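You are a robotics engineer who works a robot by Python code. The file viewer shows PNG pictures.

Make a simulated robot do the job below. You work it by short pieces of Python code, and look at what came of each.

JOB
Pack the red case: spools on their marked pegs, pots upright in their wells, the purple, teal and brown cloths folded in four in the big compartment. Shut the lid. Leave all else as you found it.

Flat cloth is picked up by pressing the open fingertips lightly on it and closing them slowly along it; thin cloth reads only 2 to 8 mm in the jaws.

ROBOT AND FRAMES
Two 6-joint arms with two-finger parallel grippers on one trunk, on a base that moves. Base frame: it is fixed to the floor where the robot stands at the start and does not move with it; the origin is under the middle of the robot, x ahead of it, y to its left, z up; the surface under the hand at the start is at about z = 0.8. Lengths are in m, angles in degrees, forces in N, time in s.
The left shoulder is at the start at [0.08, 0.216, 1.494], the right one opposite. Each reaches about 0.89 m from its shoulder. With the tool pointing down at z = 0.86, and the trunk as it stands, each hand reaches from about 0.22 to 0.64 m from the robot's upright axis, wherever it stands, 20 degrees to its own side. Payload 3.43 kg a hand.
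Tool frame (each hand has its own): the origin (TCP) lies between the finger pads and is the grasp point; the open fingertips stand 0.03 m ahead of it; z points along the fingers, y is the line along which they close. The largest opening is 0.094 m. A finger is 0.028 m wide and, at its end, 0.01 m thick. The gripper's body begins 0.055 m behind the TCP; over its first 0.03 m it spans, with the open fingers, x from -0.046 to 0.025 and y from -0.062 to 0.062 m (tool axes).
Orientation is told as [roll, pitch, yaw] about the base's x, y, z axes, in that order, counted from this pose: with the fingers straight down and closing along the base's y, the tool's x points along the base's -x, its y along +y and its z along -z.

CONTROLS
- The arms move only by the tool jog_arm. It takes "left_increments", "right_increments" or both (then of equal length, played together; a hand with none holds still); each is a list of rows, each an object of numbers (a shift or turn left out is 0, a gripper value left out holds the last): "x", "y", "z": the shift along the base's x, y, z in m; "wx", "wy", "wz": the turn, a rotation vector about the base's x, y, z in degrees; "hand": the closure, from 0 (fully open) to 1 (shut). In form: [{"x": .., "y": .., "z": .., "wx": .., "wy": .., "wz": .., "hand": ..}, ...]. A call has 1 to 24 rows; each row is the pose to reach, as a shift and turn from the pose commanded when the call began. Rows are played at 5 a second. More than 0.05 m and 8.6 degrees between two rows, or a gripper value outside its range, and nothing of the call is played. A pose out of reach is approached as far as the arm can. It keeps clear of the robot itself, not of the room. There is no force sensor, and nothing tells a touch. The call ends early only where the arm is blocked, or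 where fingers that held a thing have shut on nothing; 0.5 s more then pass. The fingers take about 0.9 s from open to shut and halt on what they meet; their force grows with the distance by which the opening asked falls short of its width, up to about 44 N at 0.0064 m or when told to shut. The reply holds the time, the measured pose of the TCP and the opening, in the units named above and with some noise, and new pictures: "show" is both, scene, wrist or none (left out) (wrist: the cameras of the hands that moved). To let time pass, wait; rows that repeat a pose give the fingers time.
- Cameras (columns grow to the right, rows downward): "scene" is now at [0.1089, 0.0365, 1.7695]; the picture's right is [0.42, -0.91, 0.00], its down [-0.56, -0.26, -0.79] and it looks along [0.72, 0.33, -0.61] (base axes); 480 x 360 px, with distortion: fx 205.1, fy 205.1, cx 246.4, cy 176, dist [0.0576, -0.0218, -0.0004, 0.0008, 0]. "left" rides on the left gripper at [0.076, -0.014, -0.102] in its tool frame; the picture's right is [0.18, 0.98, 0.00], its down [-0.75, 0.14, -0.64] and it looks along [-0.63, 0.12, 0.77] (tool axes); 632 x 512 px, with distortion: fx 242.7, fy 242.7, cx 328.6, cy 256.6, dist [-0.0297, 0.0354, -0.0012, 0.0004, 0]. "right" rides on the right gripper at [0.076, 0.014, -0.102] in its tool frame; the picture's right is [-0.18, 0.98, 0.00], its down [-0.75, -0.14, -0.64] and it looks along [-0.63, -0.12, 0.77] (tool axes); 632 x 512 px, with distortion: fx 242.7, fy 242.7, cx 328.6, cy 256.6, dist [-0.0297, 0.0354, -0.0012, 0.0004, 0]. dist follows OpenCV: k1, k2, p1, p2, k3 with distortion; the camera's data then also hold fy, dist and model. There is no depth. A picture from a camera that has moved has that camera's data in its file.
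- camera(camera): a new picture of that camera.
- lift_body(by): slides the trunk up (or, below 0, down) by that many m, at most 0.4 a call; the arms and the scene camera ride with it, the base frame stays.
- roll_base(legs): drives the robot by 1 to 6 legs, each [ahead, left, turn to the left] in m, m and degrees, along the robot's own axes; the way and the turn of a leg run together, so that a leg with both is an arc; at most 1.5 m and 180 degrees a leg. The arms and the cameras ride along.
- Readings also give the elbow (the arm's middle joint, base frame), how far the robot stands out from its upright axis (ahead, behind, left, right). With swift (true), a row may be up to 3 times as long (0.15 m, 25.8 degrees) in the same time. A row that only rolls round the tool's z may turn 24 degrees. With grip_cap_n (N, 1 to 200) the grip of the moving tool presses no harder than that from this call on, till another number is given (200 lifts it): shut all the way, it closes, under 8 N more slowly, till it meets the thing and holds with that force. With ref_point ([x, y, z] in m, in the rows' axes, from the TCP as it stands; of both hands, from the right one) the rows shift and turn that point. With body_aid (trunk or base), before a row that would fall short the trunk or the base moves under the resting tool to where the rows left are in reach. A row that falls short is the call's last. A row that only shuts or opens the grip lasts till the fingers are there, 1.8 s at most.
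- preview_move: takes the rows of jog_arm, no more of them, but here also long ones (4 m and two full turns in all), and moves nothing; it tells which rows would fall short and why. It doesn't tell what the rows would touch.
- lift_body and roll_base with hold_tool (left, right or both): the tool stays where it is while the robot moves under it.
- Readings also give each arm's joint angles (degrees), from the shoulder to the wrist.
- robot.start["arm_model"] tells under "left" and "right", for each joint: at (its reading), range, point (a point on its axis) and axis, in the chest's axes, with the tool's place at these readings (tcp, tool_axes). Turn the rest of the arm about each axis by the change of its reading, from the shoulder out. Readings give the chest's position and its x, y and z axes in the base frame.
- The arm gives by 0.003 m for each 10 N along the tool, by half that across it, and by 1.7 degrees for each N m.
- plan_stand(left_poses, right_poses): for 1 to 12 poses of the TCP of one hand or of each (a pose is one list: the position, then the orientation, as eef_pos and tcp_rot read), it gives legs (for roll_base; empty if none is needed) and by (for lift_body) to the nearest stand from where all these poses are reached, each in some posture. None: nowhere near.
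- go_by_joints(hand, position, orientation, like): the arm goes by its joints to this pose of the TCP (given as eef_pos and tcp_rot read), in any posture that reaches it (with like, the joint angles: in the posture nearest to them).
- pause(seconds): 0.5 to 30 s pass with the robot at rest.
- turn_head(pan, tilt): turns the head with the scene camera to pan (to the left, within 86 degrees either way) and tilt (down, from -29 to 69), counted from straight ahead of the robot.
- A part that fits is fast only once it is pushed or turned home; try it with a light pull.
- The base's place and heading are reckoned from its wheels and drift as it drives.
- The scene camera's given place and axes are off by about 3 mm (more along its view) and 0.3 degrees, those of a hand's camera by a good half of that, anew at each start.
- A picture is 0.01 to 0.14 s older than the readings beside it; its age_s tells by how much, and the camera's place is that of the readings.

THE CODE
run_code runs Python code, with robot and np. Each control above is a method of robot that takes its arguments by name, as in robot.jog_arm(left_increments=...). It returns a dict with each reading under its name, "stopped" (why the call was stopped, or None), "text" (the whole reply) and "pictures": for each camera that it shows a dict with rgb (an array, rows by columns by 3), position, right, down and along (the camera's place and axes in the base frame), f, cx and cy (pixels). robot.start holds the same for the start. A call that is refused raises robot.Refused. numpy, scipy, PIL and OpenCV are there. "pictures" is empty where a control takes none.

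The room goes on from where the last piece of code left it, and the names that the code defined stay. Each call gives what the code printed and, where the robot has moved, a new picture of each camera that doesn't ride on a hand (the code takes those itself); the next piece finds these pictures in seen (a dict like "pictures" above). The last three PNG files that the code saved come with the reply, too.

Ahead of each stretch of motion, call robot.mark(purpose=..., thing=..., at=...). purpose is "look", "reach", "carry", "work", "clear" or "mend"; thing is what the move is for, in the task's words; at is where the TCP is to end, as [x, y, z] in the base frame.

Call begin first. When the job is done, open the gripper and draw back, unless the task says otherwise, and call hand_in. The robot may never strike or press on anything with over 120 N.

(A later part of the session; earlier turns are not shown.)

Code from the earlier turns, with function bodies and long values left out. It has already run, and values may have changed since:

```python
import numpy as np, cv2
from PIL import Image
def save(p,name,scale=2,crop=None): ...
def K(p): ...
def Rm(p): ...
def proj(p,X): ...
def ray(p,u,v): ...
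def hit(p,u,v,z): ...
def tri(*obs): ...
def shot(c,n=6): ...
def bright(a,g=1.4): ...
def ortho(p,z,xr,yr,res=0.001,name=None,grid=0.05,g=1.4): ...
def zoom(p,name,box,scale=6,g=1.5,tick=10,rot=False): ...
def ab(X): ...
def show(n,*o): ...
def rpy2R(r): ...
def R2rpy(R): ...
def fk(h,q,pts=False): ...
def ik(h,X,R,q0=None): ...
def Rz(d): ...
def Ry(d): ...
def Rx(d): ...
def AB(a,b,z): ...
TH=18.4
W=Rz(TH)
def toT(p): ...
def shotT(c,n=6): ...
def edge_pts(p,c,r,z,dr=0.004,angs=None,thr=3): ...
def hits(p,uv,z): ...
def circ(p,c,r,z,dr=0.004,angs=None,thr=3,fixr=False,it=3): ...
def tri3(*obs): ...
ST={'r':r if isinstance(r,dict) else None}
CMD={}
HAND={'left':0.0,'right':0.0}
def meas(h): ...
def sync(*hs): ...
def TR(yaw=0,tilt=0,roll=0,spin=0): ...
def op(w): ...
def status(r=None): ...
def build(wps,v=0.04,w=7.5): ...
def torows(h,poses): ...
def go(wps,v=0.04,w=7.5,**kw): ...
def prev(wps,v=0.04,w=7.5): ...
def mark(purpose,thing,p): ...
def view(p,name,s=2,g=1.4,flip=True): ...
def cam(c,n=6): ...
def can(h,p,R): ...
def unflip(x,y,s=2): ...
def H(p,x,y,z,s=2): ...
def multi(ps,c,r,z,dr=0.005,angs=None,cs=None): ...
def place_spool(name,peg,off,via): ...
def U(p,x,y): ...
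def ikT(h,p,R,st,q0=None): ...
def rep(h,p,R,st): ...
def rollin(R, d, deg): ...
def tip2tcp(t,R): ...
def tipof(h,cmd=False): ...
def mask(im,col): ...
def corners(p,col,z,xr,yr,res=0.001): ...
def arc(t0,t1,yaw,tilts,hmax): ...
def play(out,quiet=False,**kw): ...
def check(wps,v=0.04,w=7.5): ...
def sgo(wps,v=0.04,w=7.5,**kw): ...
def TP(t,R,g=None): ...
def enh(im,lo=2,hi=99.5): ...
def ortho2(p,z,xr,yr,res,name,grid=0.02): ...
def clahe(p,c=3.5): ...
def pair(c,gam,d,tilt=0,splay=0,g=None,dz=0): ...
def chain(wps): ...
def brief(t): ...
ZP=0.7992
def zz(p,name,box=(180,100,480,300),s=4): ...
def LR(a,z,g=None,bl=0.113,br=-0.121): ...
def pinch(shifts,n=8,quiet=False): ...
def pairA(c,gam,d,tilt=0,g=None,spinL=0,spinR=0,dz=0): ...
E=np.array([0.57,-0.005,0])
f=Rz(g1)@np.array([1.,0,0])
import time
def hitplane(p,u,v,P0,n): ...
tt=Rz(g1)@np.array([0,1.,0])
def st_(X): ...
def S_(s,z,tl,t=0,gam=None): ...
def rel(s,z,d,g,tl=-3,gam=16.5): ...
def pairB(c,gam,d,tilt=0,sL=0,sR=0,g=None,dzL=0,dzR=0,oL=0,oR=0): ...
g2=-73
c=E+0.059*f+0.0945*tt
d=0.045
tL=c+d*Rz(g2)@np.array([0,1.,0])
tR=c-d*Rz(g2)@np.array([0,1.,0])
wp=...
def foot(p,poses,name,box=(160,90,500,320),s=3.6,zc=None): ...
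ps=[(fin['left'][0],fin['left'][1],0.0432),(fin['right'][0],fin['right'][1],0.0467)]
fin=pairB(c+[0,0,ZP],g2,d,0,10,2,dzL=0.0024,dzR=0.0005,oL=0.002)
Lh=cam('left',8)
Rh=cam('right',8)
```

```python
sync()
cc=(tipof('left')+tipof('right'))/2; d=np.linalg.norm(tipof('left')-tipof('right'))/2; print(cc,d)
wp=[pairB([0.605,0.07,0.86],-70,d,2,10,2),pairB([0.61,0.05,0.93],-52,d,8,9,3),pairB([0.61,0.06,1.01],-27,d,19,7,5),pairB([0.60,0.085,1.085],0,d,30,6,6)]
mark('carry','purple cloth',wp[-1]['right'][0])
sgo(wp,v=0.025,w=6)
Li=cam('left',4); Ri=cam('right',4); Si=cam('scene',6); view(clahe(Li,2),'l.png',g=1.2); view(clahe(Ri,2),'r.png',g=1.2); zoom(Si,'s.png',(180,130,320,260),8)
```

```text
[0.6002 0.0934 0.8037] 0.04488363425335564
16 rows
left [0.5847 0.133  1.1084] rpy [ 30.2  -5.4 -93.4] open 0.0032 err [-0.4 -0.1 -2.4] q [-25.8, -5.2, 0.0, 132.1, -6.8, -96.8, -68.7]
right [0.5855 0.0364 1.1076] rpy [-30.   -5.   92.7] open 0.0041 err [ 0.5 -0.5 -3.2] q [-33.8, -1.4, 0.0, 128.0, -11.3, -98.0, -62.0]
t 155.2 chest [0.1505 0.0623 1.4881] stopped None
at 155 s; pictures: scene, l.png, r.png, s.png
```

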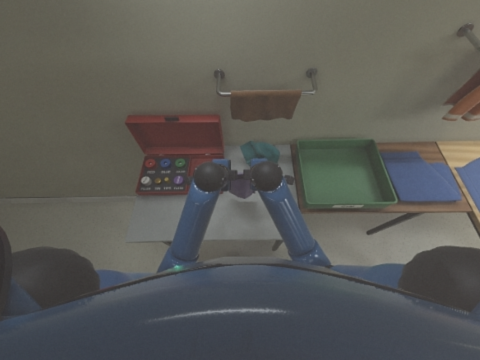

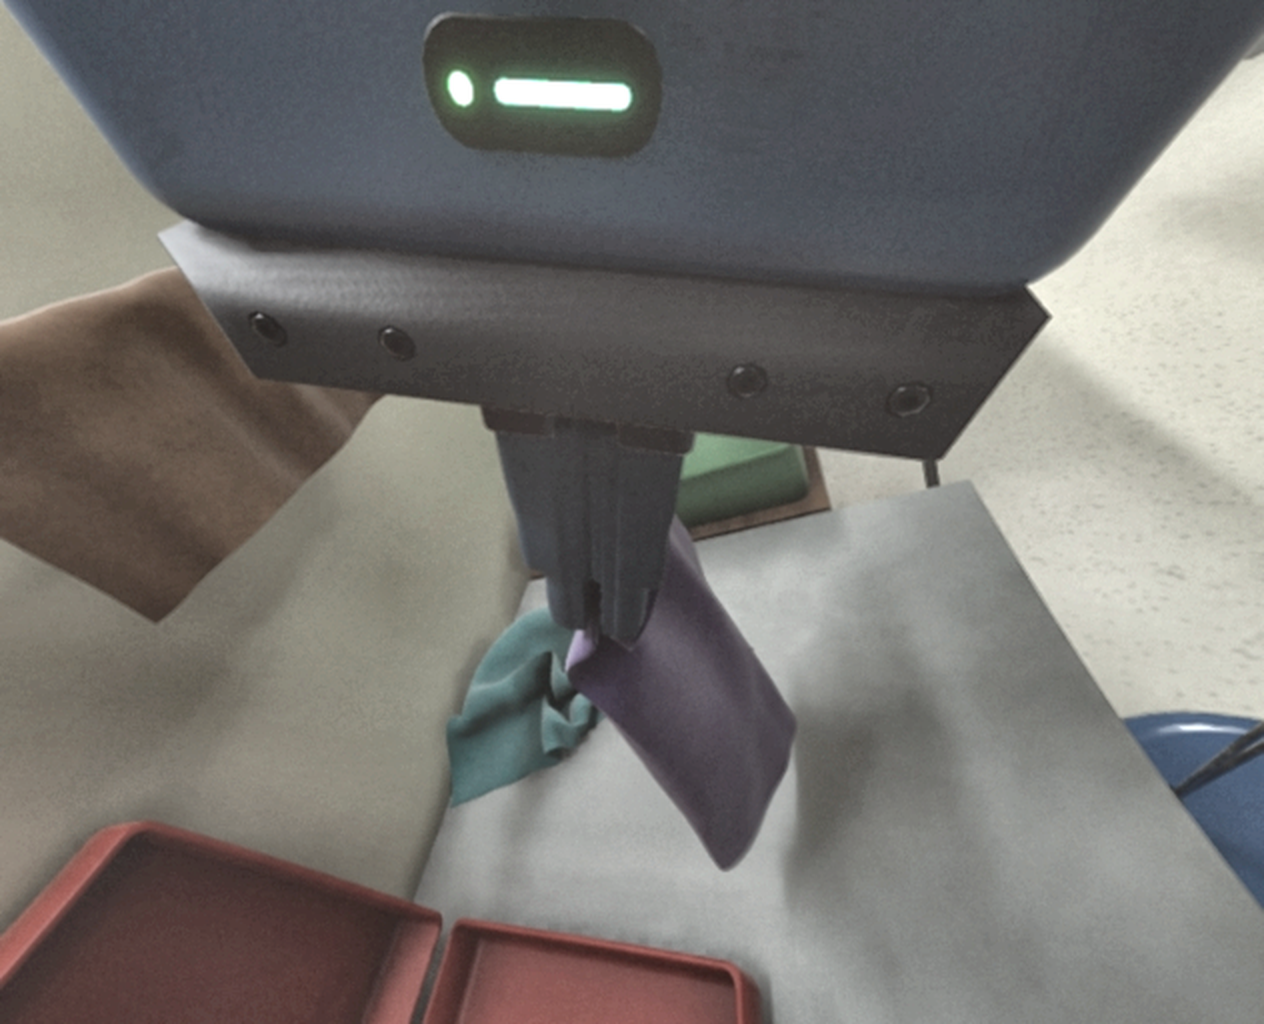

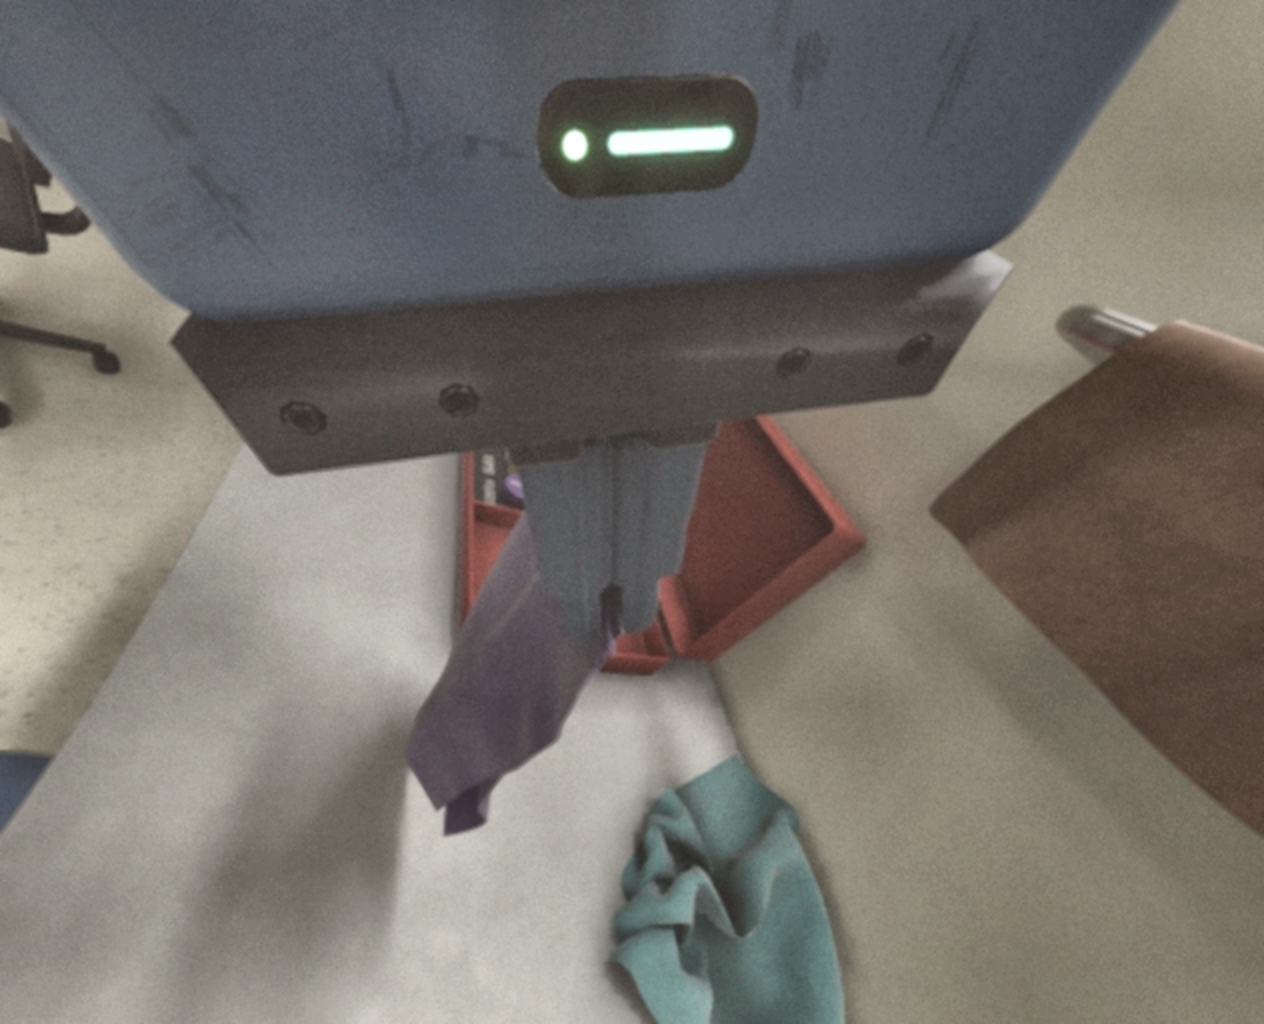

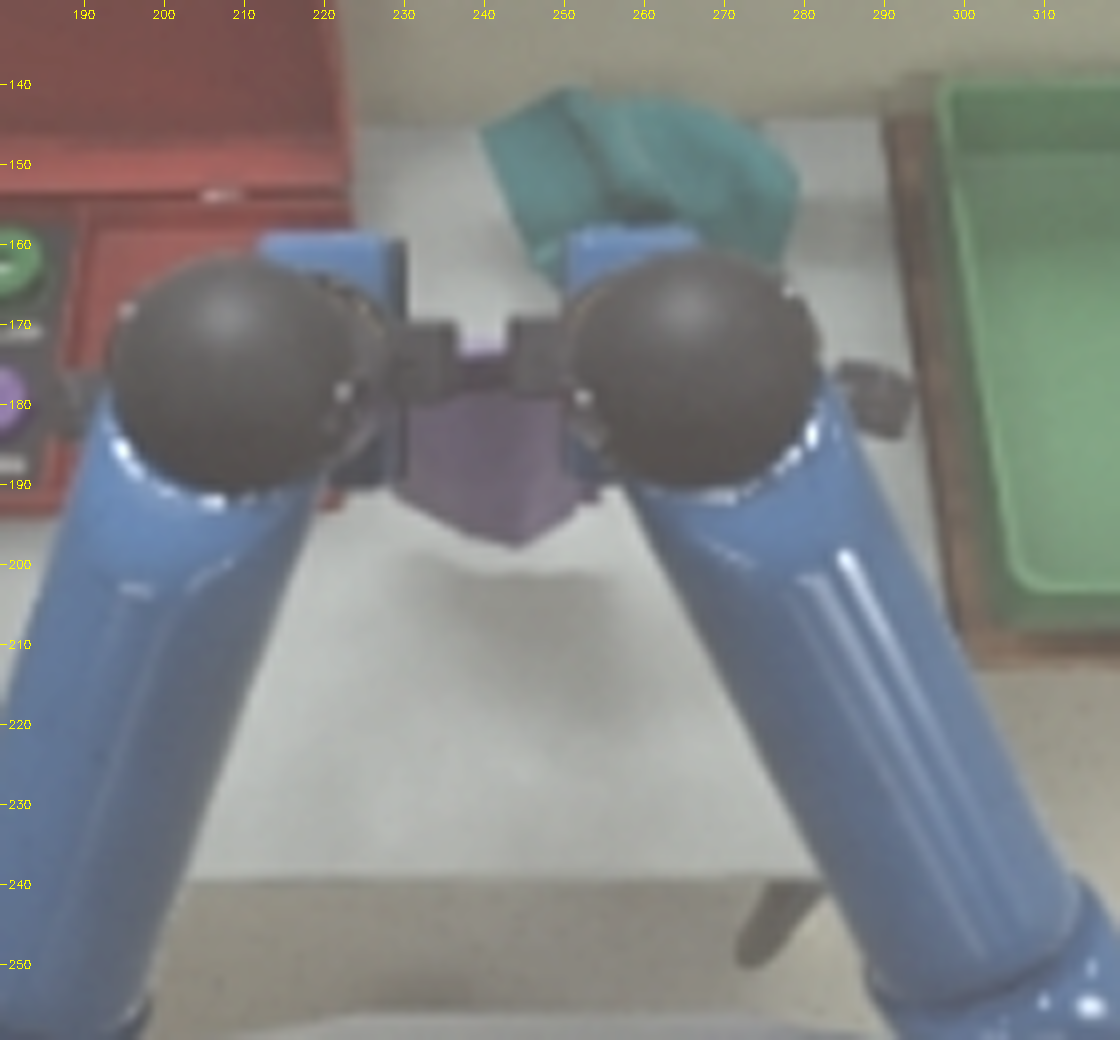

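```python
chest=W.T@np.array(ST['r']['chest position']); print(chest)
sh=np.array([0.012,0.272-0.085,0])
def PB(a,z,tl,b=0.272,g=None,o=np.zeros(3),dd=None): return pairB(np.array([a,b,z])-o,0,dd or d,tl,6,6,g)
pth=[(0.612,1.03,28),(0.66,0.997,27),(0.72,0.972,25),(0.81,0.892,24),(0.76,0.845,12),(0.74,0.812,3)]
print(chain([PB(*x,o=sh) for x in pth]))
def roll(sh,turn=0):
    hd=ST['r']['robot x, y, heading'][2]; dd=Rz(TH-hd)@np.array(sh,float)
    ST['r']=robot.roll_base(legs=[[float(dd[0]),float(dd[1]),float(turn)]]); sync(); status(); print(ST['r']['robot x, y, heading'])
```

```text
[0.1505 0.0623 1.4881]
every row is in reach
at 156 s; pictures: scene
```

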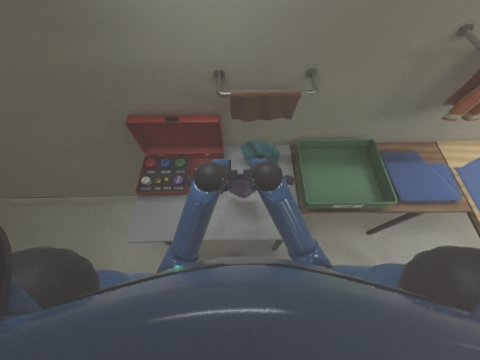

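```python
mark('carry','purple cloth',[0.597,0.225,1.108])
roll(sh)
time.sleep(0.5)
Li=cam('left',4); Ri=cam('right',4); Si=cam('scene',6)
ortho(Li,0.838,(0.55,0.92),(0.12,0.5),0.0004,'l.png',grid=0.02); ortho(Ri,0.837,(0.55,0.92),(0.12,0.5),0.0004,'r.png',grid=0.02); view(clahe(Ri,2),'r2.png',g=1.2)
```

```text
left [0.5963 0.317  1.1079] rpy [ 30.2  -5.6 -93.4] open 0.0032 err [0. 0. 0.] q [-25.8, -5.2, 0.0, 132.0, -6.7, -96.8, -68.7]
right [0.597  0.2206 1.1077] rpy [-29.9  -4.9  92.6] open 0.0041 err [0. 0. 0.] q [-33.8, -1.4, 0.0, 128.0, -11.3, -98.1, -61.9]
t 158.3 chest [0.1618 0.2475 1.4881] stopped None
[0.0766, 0.2838, 18.4]
at 159 s; pictures: scene, l.png, r.png, r2.png
```

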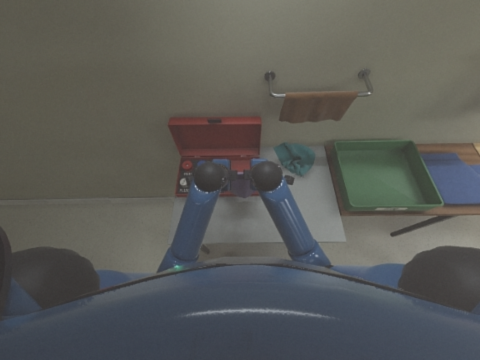

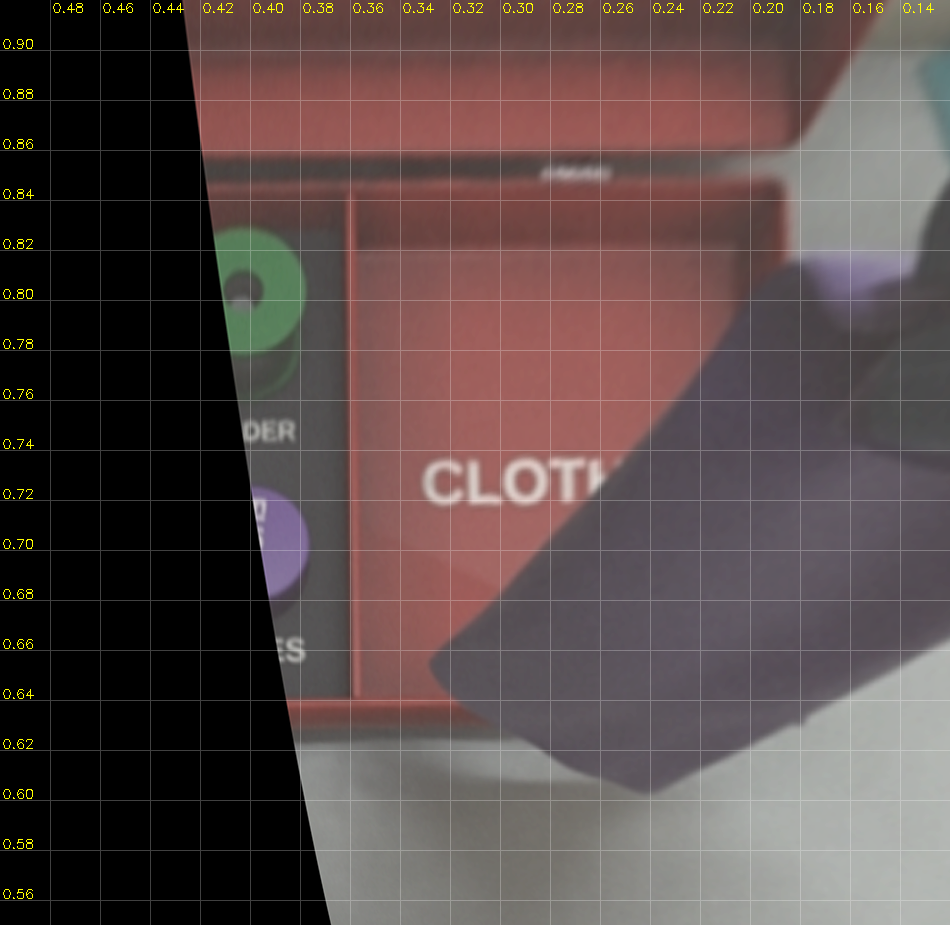

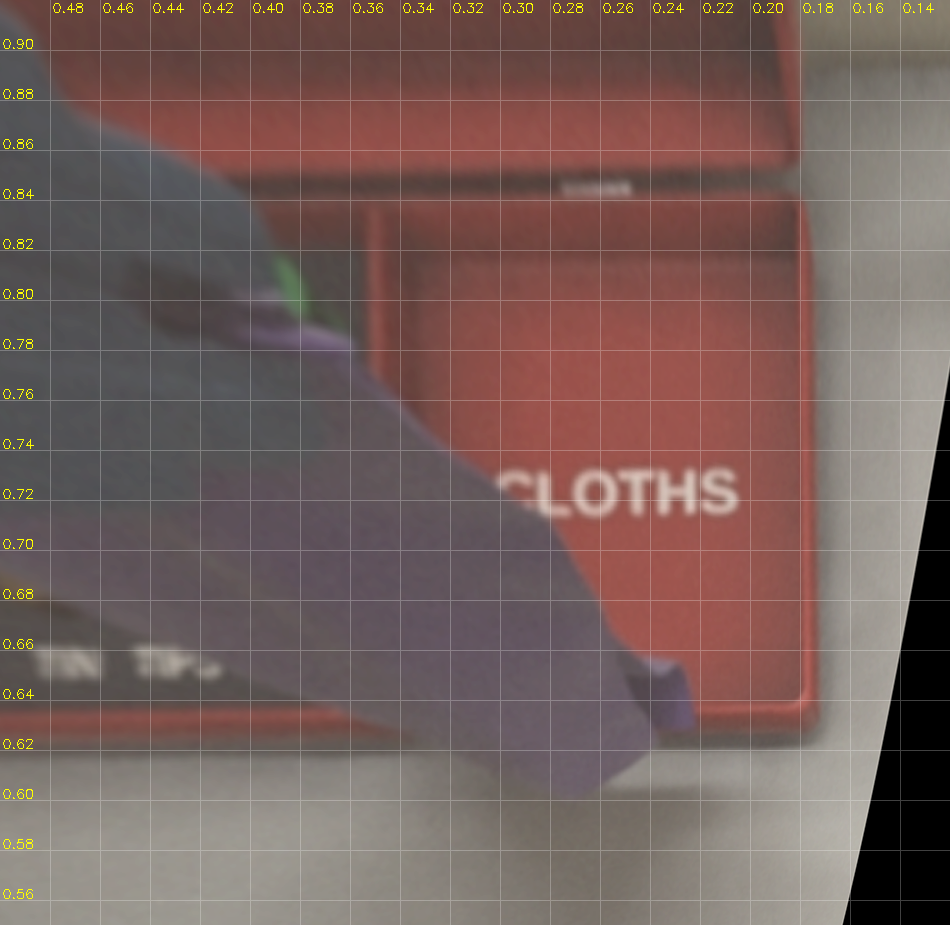

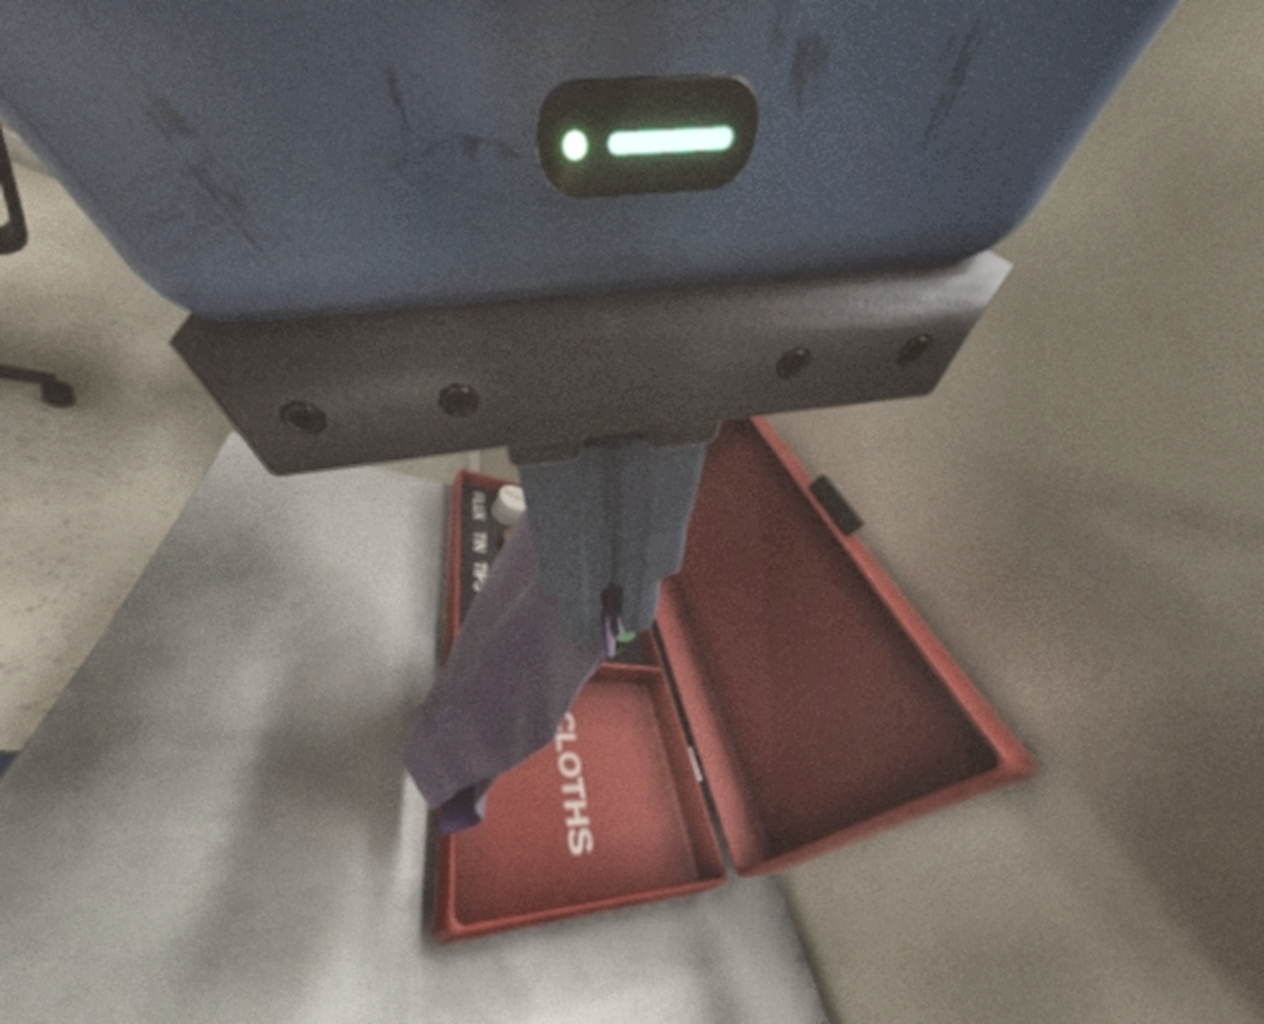

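```python
BC=0.269
wp=[PB(0.597,1.04,29,BC),PB(0.61,1.012,28,BC),PB(0.665,0.997,27,BC),PB(0.725,0.970,25,BC),PB(0.80,0.897,24,BC)]
mark('carry','purple cloth: lower half into the big compartment',wp[-1]['right'][0])
sgo(wp,v=0.018)
Lj=cam('left',6); Rj=cam('right',6); Sj=cam('scene',6); view(clahe(Lj,2),'l.png',g=1.2); view(clahe(Rj,2),'r.png',g=1.2); ortho(Sj,0.811,(0.58,0.92),(0.12,0.45),0.0004,'s.png',grid=0.02);
```

```text
17 rows
left [0.7887 0.3156 0.9245] rpy [ 24.2  -5.3 -92.6] open 0.0032 err [ 0.9 -1.4  0.2] q [-14.8, 21.0, 0.0, 66.3, -0.4, -62.5, -76.5]
right [0.7887 0.2194 0.9237] rpy [-24.   -5.5  92.3] open 0.0041 err [ 0.8 -1.6 -0.6] q [-20.1, 23.9, 0.0, 61.7, -2.7, -61.1, -70.2]
t 163.6 chest [0.1619 0.2442 1.4881] stopped None
at 164 s; pictures: scene, l.png, r.png, s.png
```

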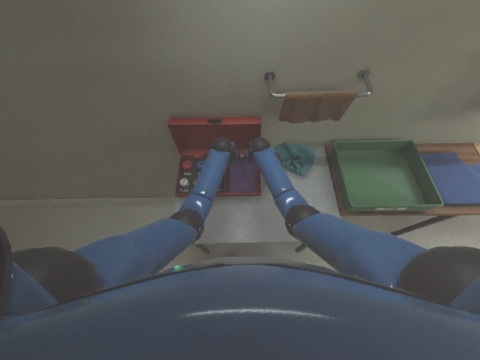

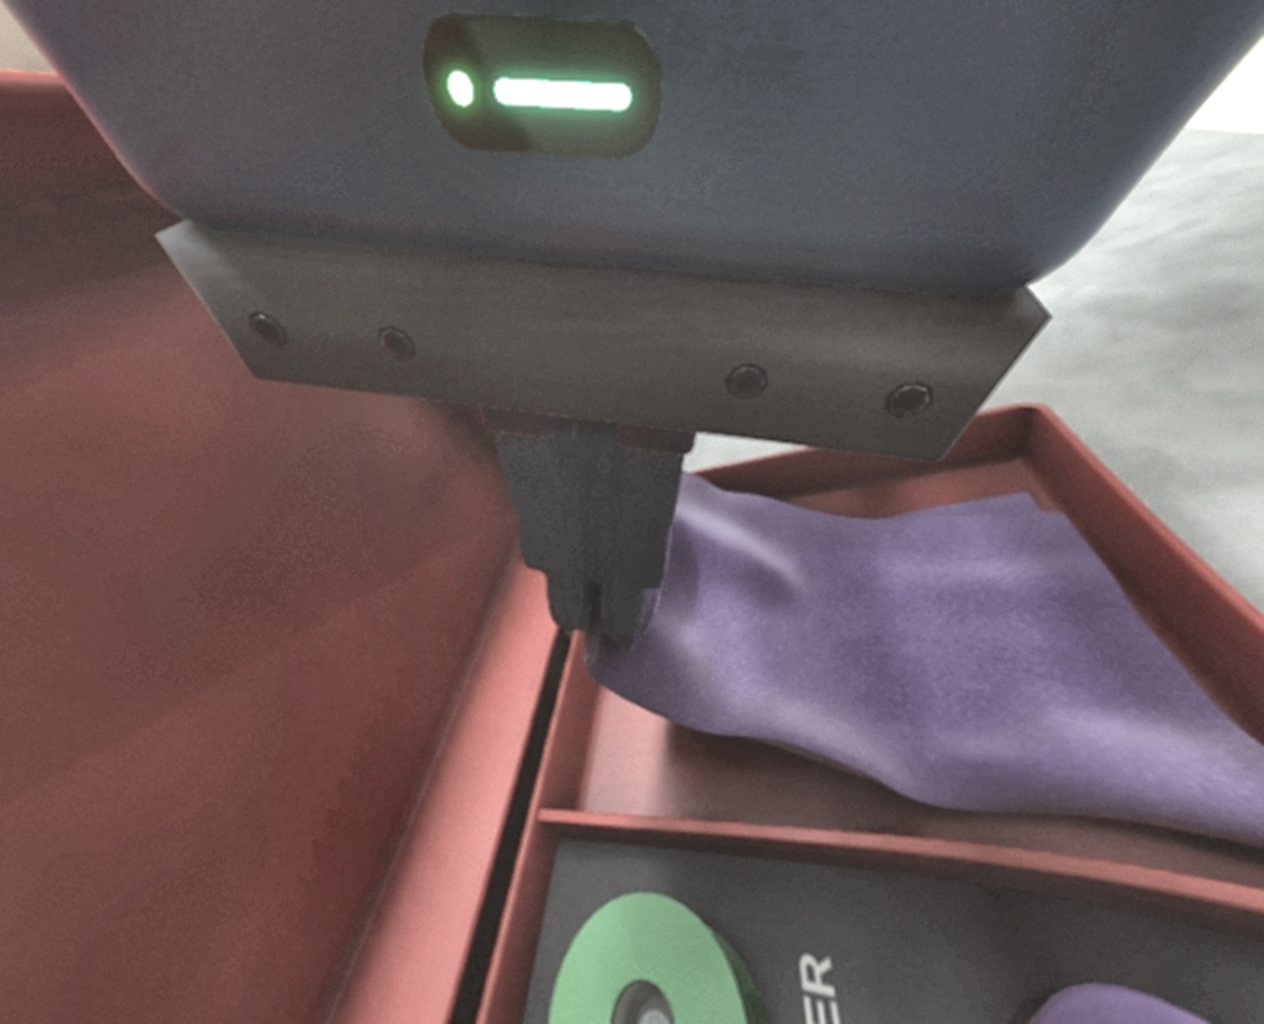

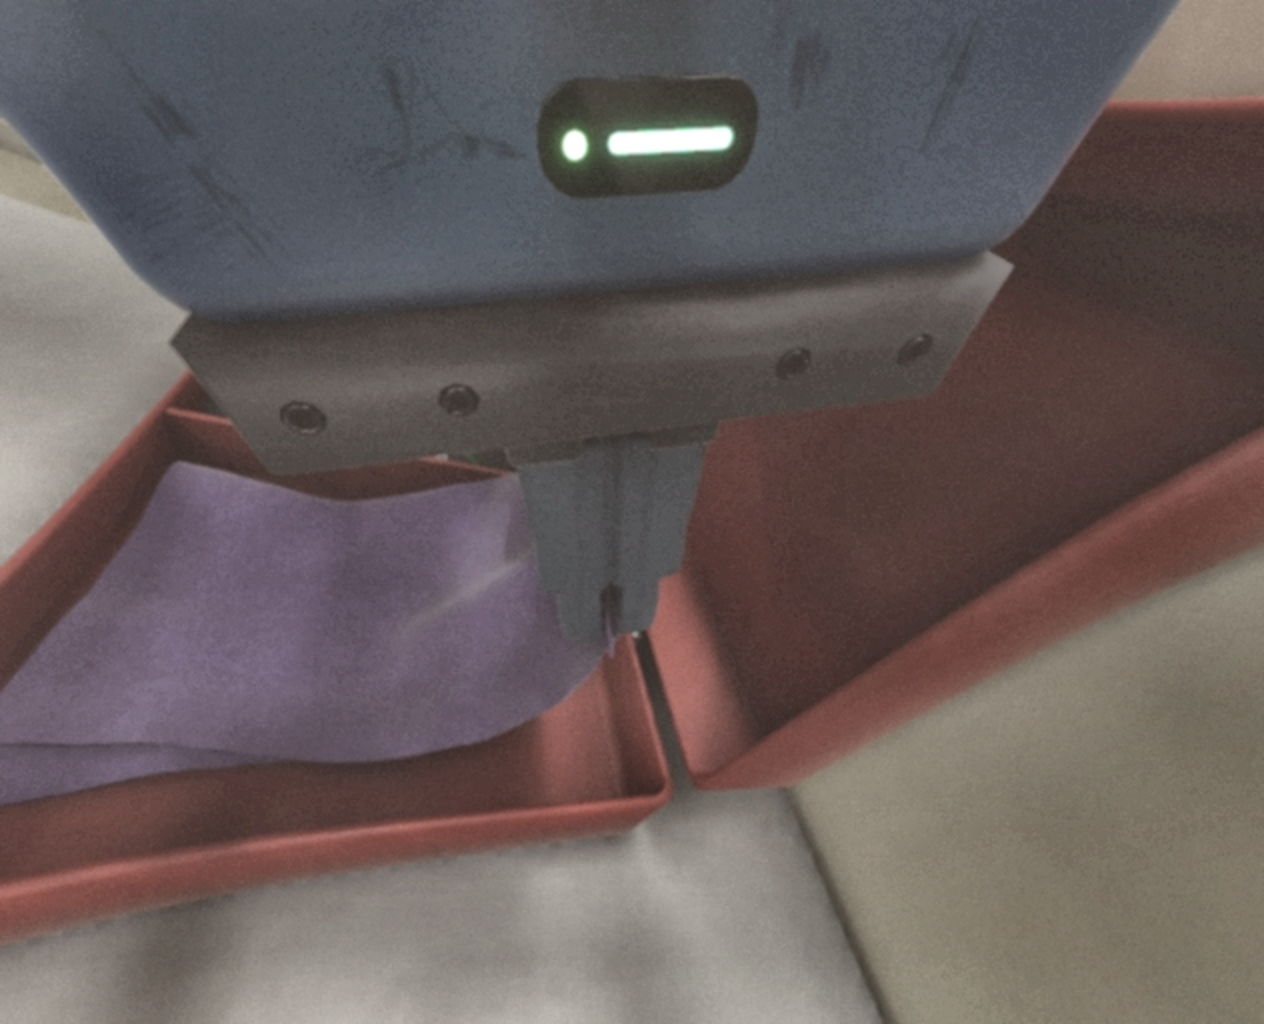

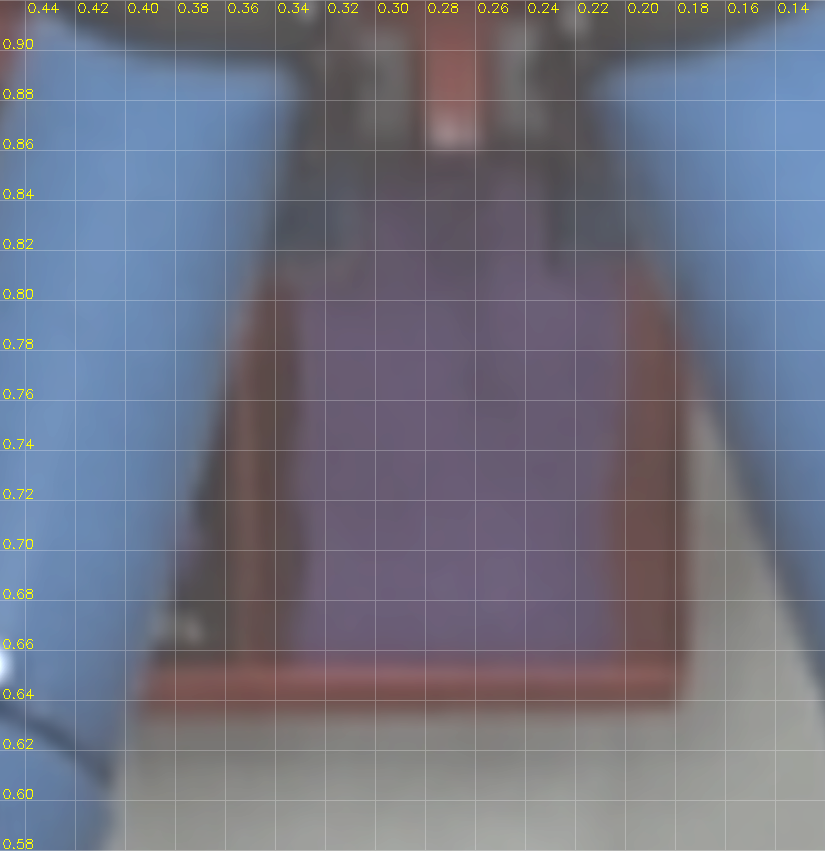

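```python
print('L view: right corner top',H(Lj,1030,493,0.814),'under',H(Lj,1065,513,0.811),'edge mid',H(Lj,1150,635,0.814))
print('R view: left corner',H(Rj,177,462,0.816),'edge mid',H(Rj,80,605,0.813),'side',H(Rj,0,745,0.812),H(Rj,0,803,0.81),H(Rj,300,763,0.811))
print('left side',H(Lj,950,805,0.815),H(Lj,1250,842,0.815))
print('floor corner',H(Lj,1022,455,0.81), 'wall top corner',H(Lj,1037,407,0.84), 'divider top front',H(Rj,168,410,0.836))
```

```text
L view: right corner top [0.6515 0.2144 0.814 ] under [0.644  0.2257 0.811 ] edge mid [0.6477 0.2849 0.814 ]
R view: left corner [0.6433 0.3386 0.816 ] edge mid [0.6449 0.2627 0.813 ] side [0.6507 0.2181 0.812 ] [0.6578 0.2042 0.81  ] [0.7212 0.2073 0.811 ]
left side [0.7157 0.3405 0.815 ] [0.66   0.3401 0.815 ]
floor corner [0.6435 0.1847 0.81  ] wall top corner [0.643 0.189 0.84 ] divider top front [0.6388 0.3494 0.836 ]
at 164 s; pictures: none, as the robot has not moved
```

```python
BC=0.2705
wp=[{**PB(0.828,0.897,25,BC),'n':3},{**PB(0.802,0.883,20,BC),'n':3},PB(0.767,0.851,12,BC),PB(0.737,0.827,5,BC)]
mark('work','purple cloth: second fold in the big compartment',wp[-1]['right'][0])
sgo(wp,v=0.014)
Lj=cam('left',6); Rj=cam('right',6); Sj=cam('scene',6); view(clahe(Lj,2),'l.png',g=1.2); view(clahe(Rj,2),'r.png',g=1.2); ortho(Sj,0.811,(0.58,0.92),(0.12,0.45),0.0004,'s.png',grid=0.02);
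```

```text
12 rows
left [0.7346 0.3169 0.8571] rpy [  5.1  -6.  -90.7] open 0.0032 err [ 0.2 -1.6  0.4] q [-14.3, 26.2, 0.0, 48.7, 4.9, -68.5, -77.6]
right [0.735  0.2206 0.8567] rpy [-4.8 -6.2 90.2] open 0.0041 err [ 0.6 -1.9 -0. ] q [-19.7, 30.4, 0.0, 41.4, 4.6, -65.2, -72.0]
t 166.5 chest [0.162  0.2441 1.4881] stopped None
at 166 s; pictures: scene, l.png, r.png, s.png
```

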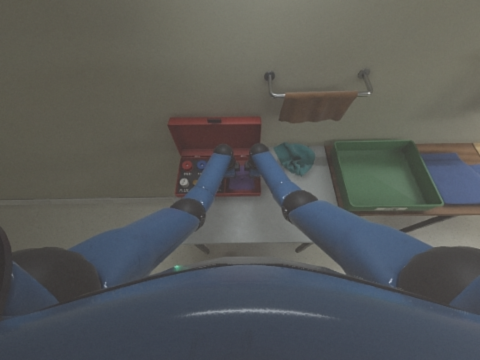

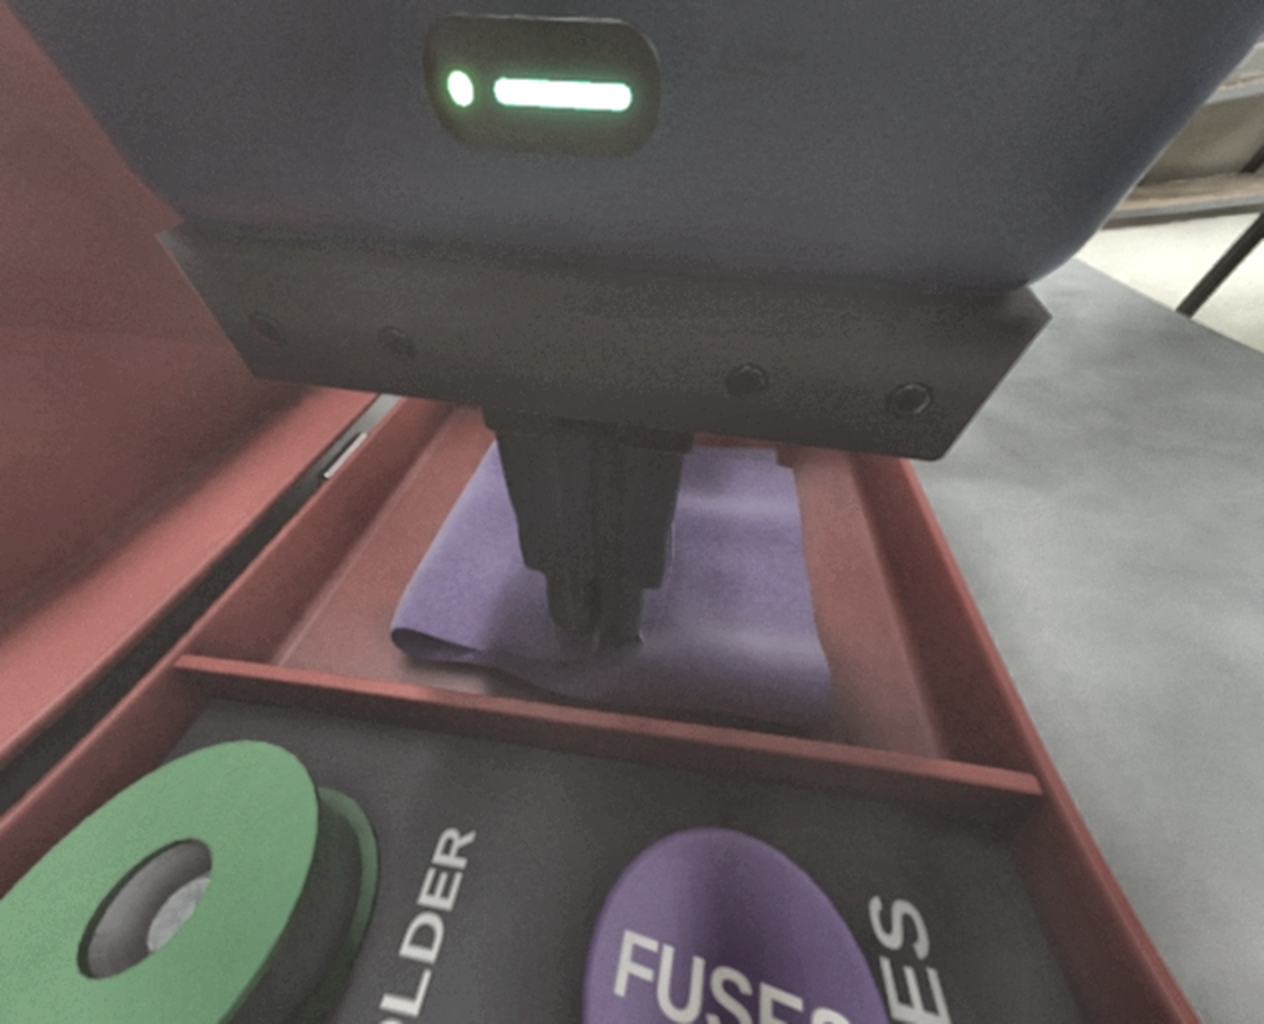

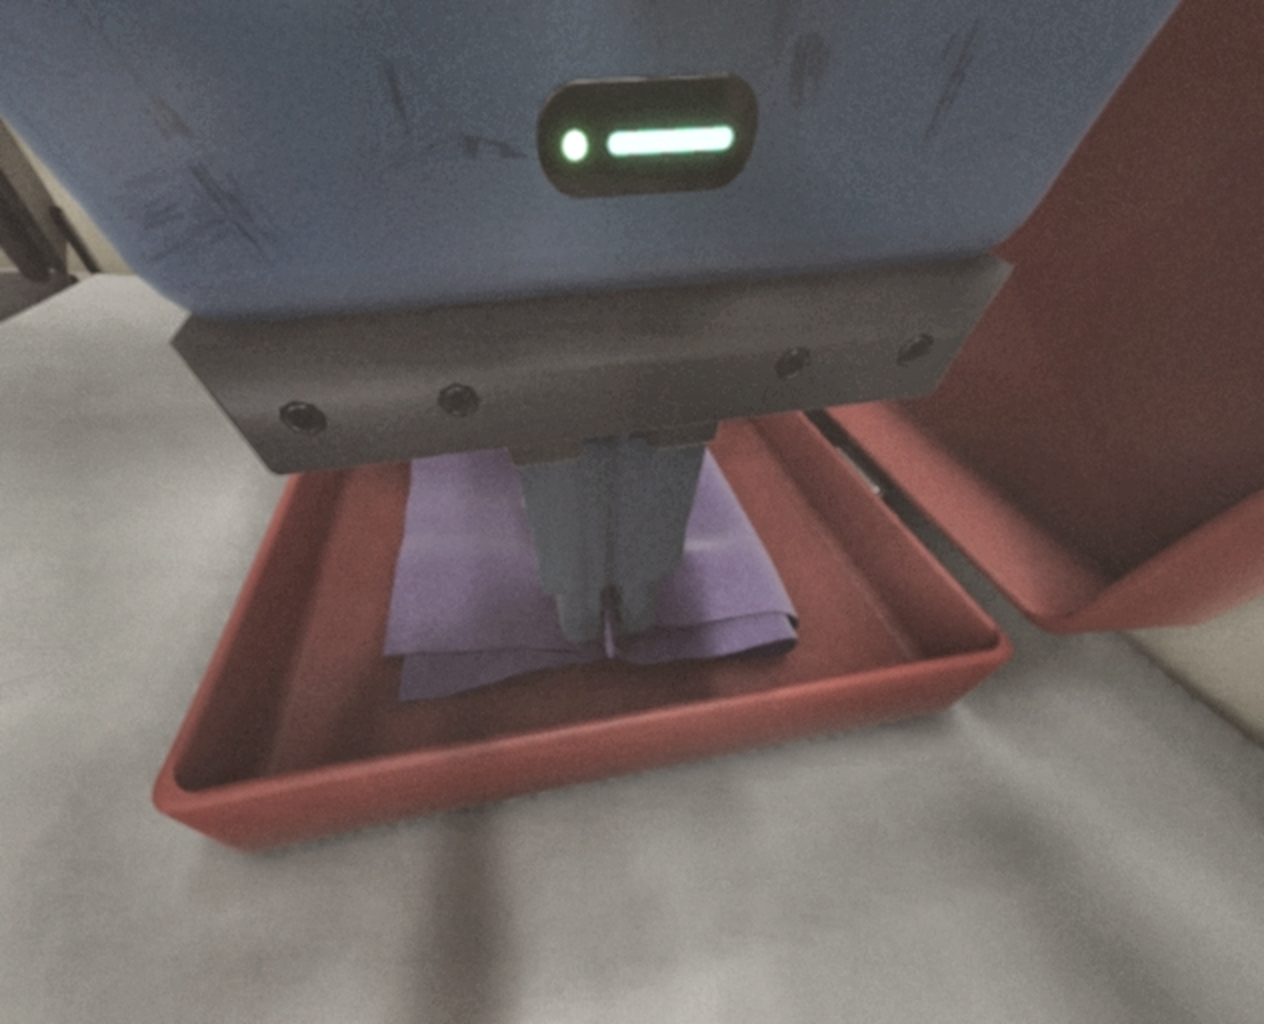

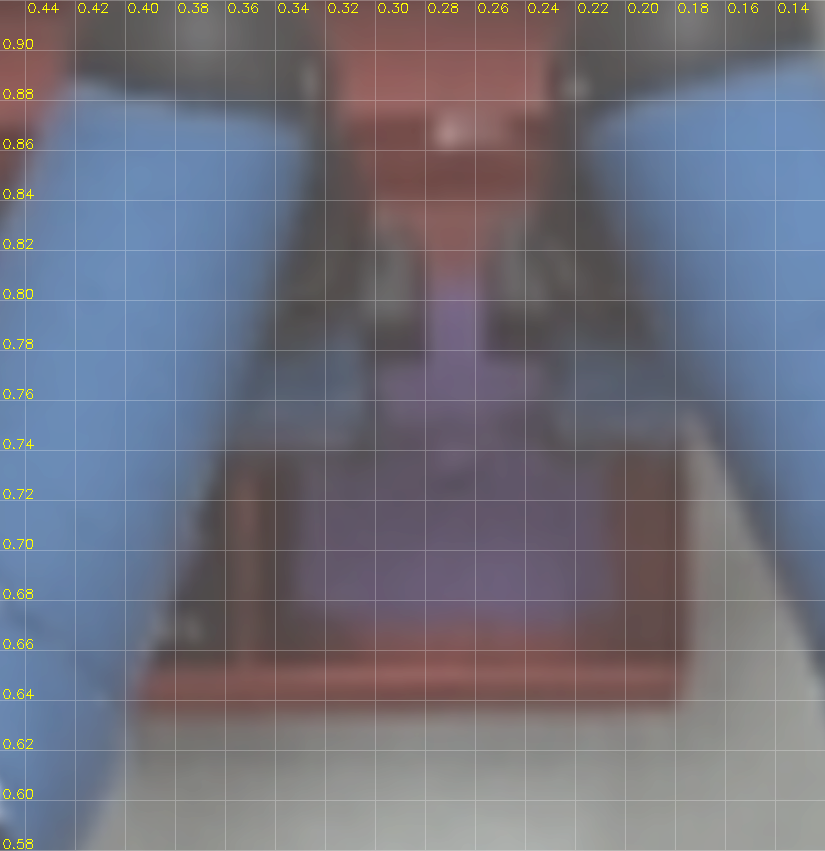

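```python
def unpinch(shifts,w,n=8):
    out={}
    for h,s in shifts.items():
        p,R=CMD[h]; g0=HAND[h]; s=np.array(s,float); g1_=op(w); g0=min(g0,op(0.003))
        out[h]=[(p+s*np.clip((i-0.25)/n,0,1),R,g0+(g1_-g0)*min(1,(i+1)/n)) for i in range(n+2)]
    return out
BC=0.2715
wp=[{**PB(0.727,0.818,2,BC),'n':2},{**PB(0.725,0.8108,0.5,BC),'n':2}]
if sgo(wp):
    play(unpinch({'left':[-0.026,0,0],'right':[-0.026,0,0]},0.054))
Lj=cam('left',8); Rj=cam('right',8); zz(Lj,'l.png',(130,100,480,320),3.6); zz(Rj,'r.png',(180,100,530,320),3.6)
```

```text
4 rows
left [0.7262 0.3175 0.843 ] rpy [  0.7  -6.  -90.2] open 0.0032 err [ 1.5 -2.   2.4] q [-14.0, 30.1, 0.0, 39.3, 6.2, -67.4, -78.4]
right [0.7249 0.2217 0.8415] rpy [-1.  -6.3 89.8] open 0.0041 err [ 0.2 -1.8  0.9] q [-19.6, 34.8, 0.0, 30.4, 6.3, -62.3, -72.9]
t 167.7 chest [0.1607 0.2441 1.4882] stopped None
10 rows
left [0.6991 0.3182 0.8409] rpy [  0.7  -6.  -90.2] open 0.0534 err [ 0.3 -1.3  0.3] q [-14.7, 23.1, 0.0, 50.7, 5.9, -71.7, -77.1]
right [0.6988 0.222  0.8408] rpy [-0.7 -6.2 90.1] open 0.0536 err [ 0.1 -1.5  0.2] q [-20.7, 27.0, 0.0, 44.3, 5.9, -68.5, -71.4]
t 174.9 chest [0.1616 0.2442 1.4881] stopped None
at 175 s; pictures: scene, l.png, r.png
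```

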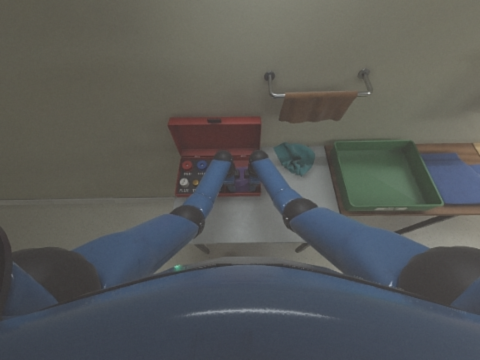

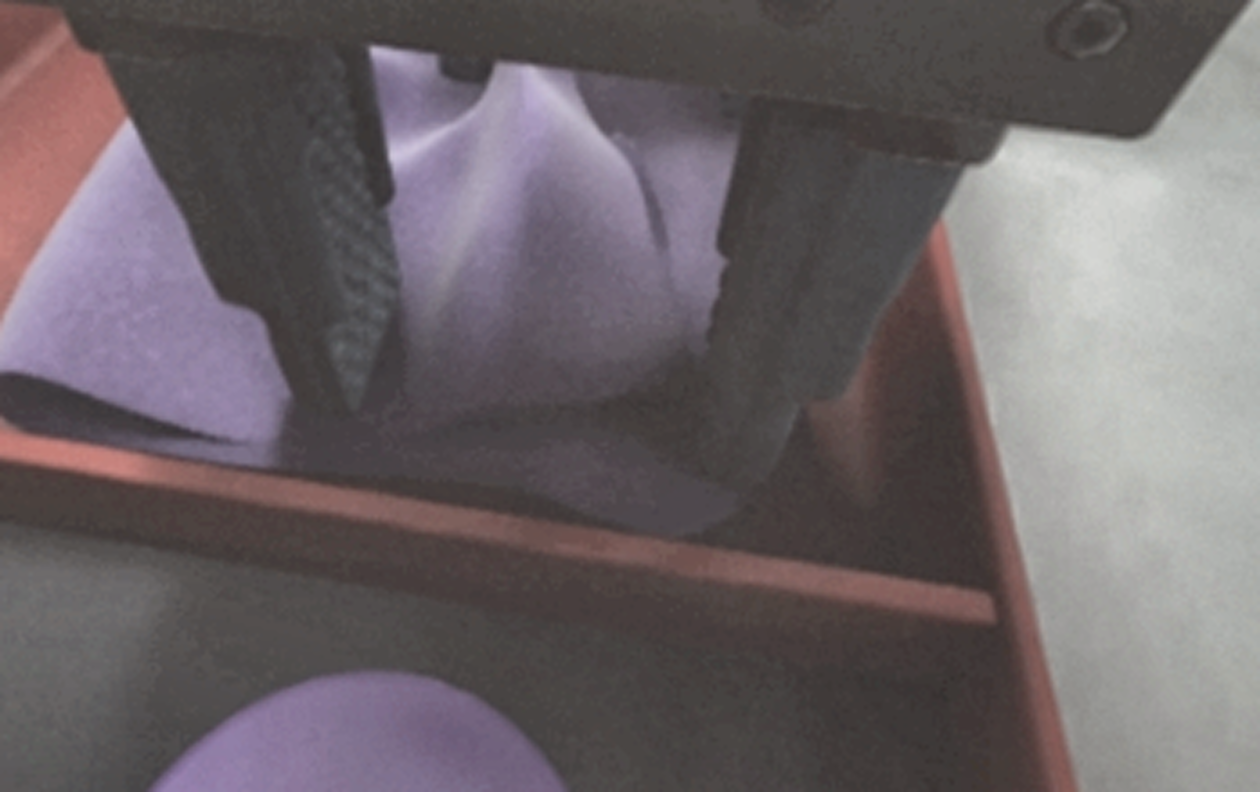

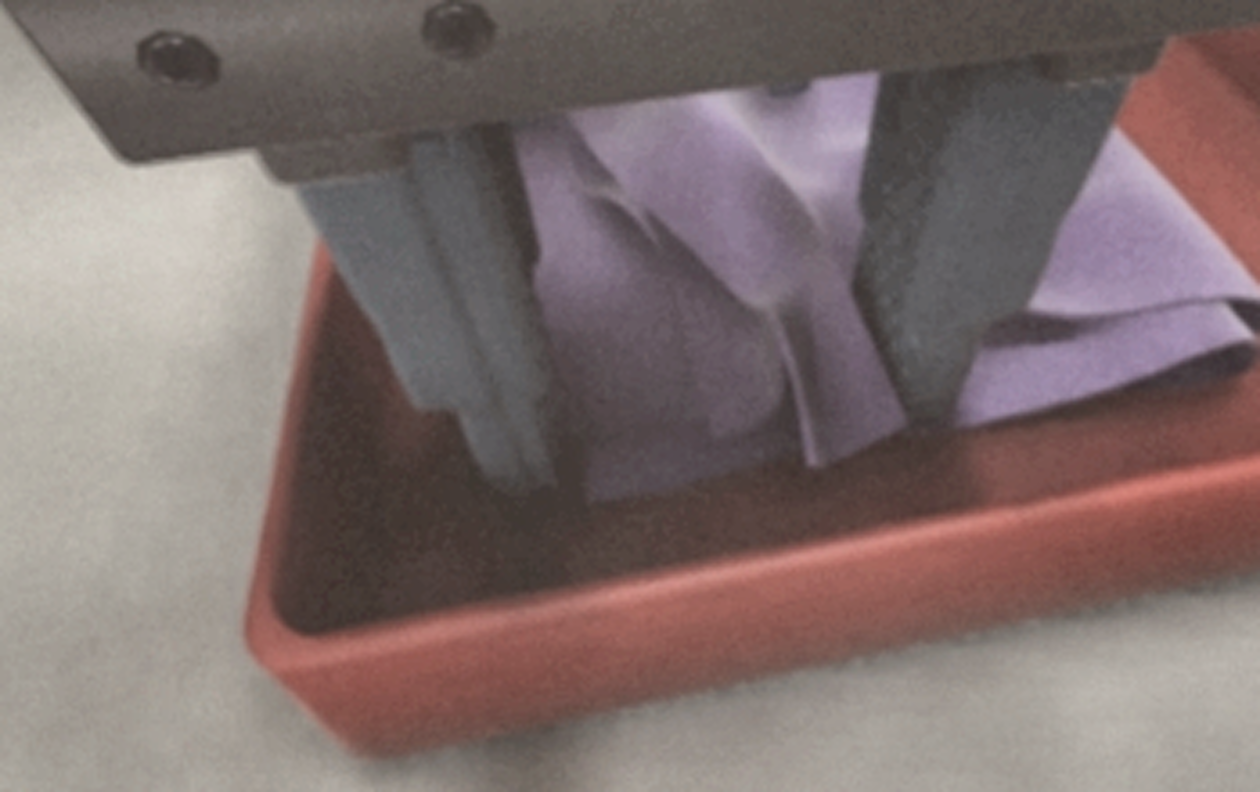

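```python
wp=[{**PB(0.699,0.845,3,BC,dd=0.05),'n':2},{**PB(0.695,0.885,8,BC,dd=0.062),'n':2}]
mark('clear','purple cloth',wp[-1]['right'][0])
sgo(wp)
Lk=cam('left',10); Rk=cam('right',10); Sk=cam('scene',8); view(clahe(Lk,2),'l.png',g=1.25); view(clahe(Rk,2),'r.png',g=1.25); ortho(Sk,0.813,(0.58,0.92),(0.12,0.45),0.0004,'s.png',grid=0.02);
```

```text
4 rows
left [0.6914 0.3356 0.9146] rpy [  7.9  -6.  -90.9] open 0.0534 err [ 0.5 -1.   0.1] q [-13.6, 12.6, 0.0, 79.4, 4.1, -82.9, -77.0]
right [0.6908 0.2042 0.9145] rpy [-7.8 -6.1 90.9] open 0.0536 err [-0.1 -2.2 -0. ] q [-20.1, 15.2, 0.0, 75.8, 3.2, -81.6, -70.7]
t 176.2 chest [0.1619 0.2442 1.4881] stopped None
at 176 s; pictures: scene, l.png, r.png, s.png
```

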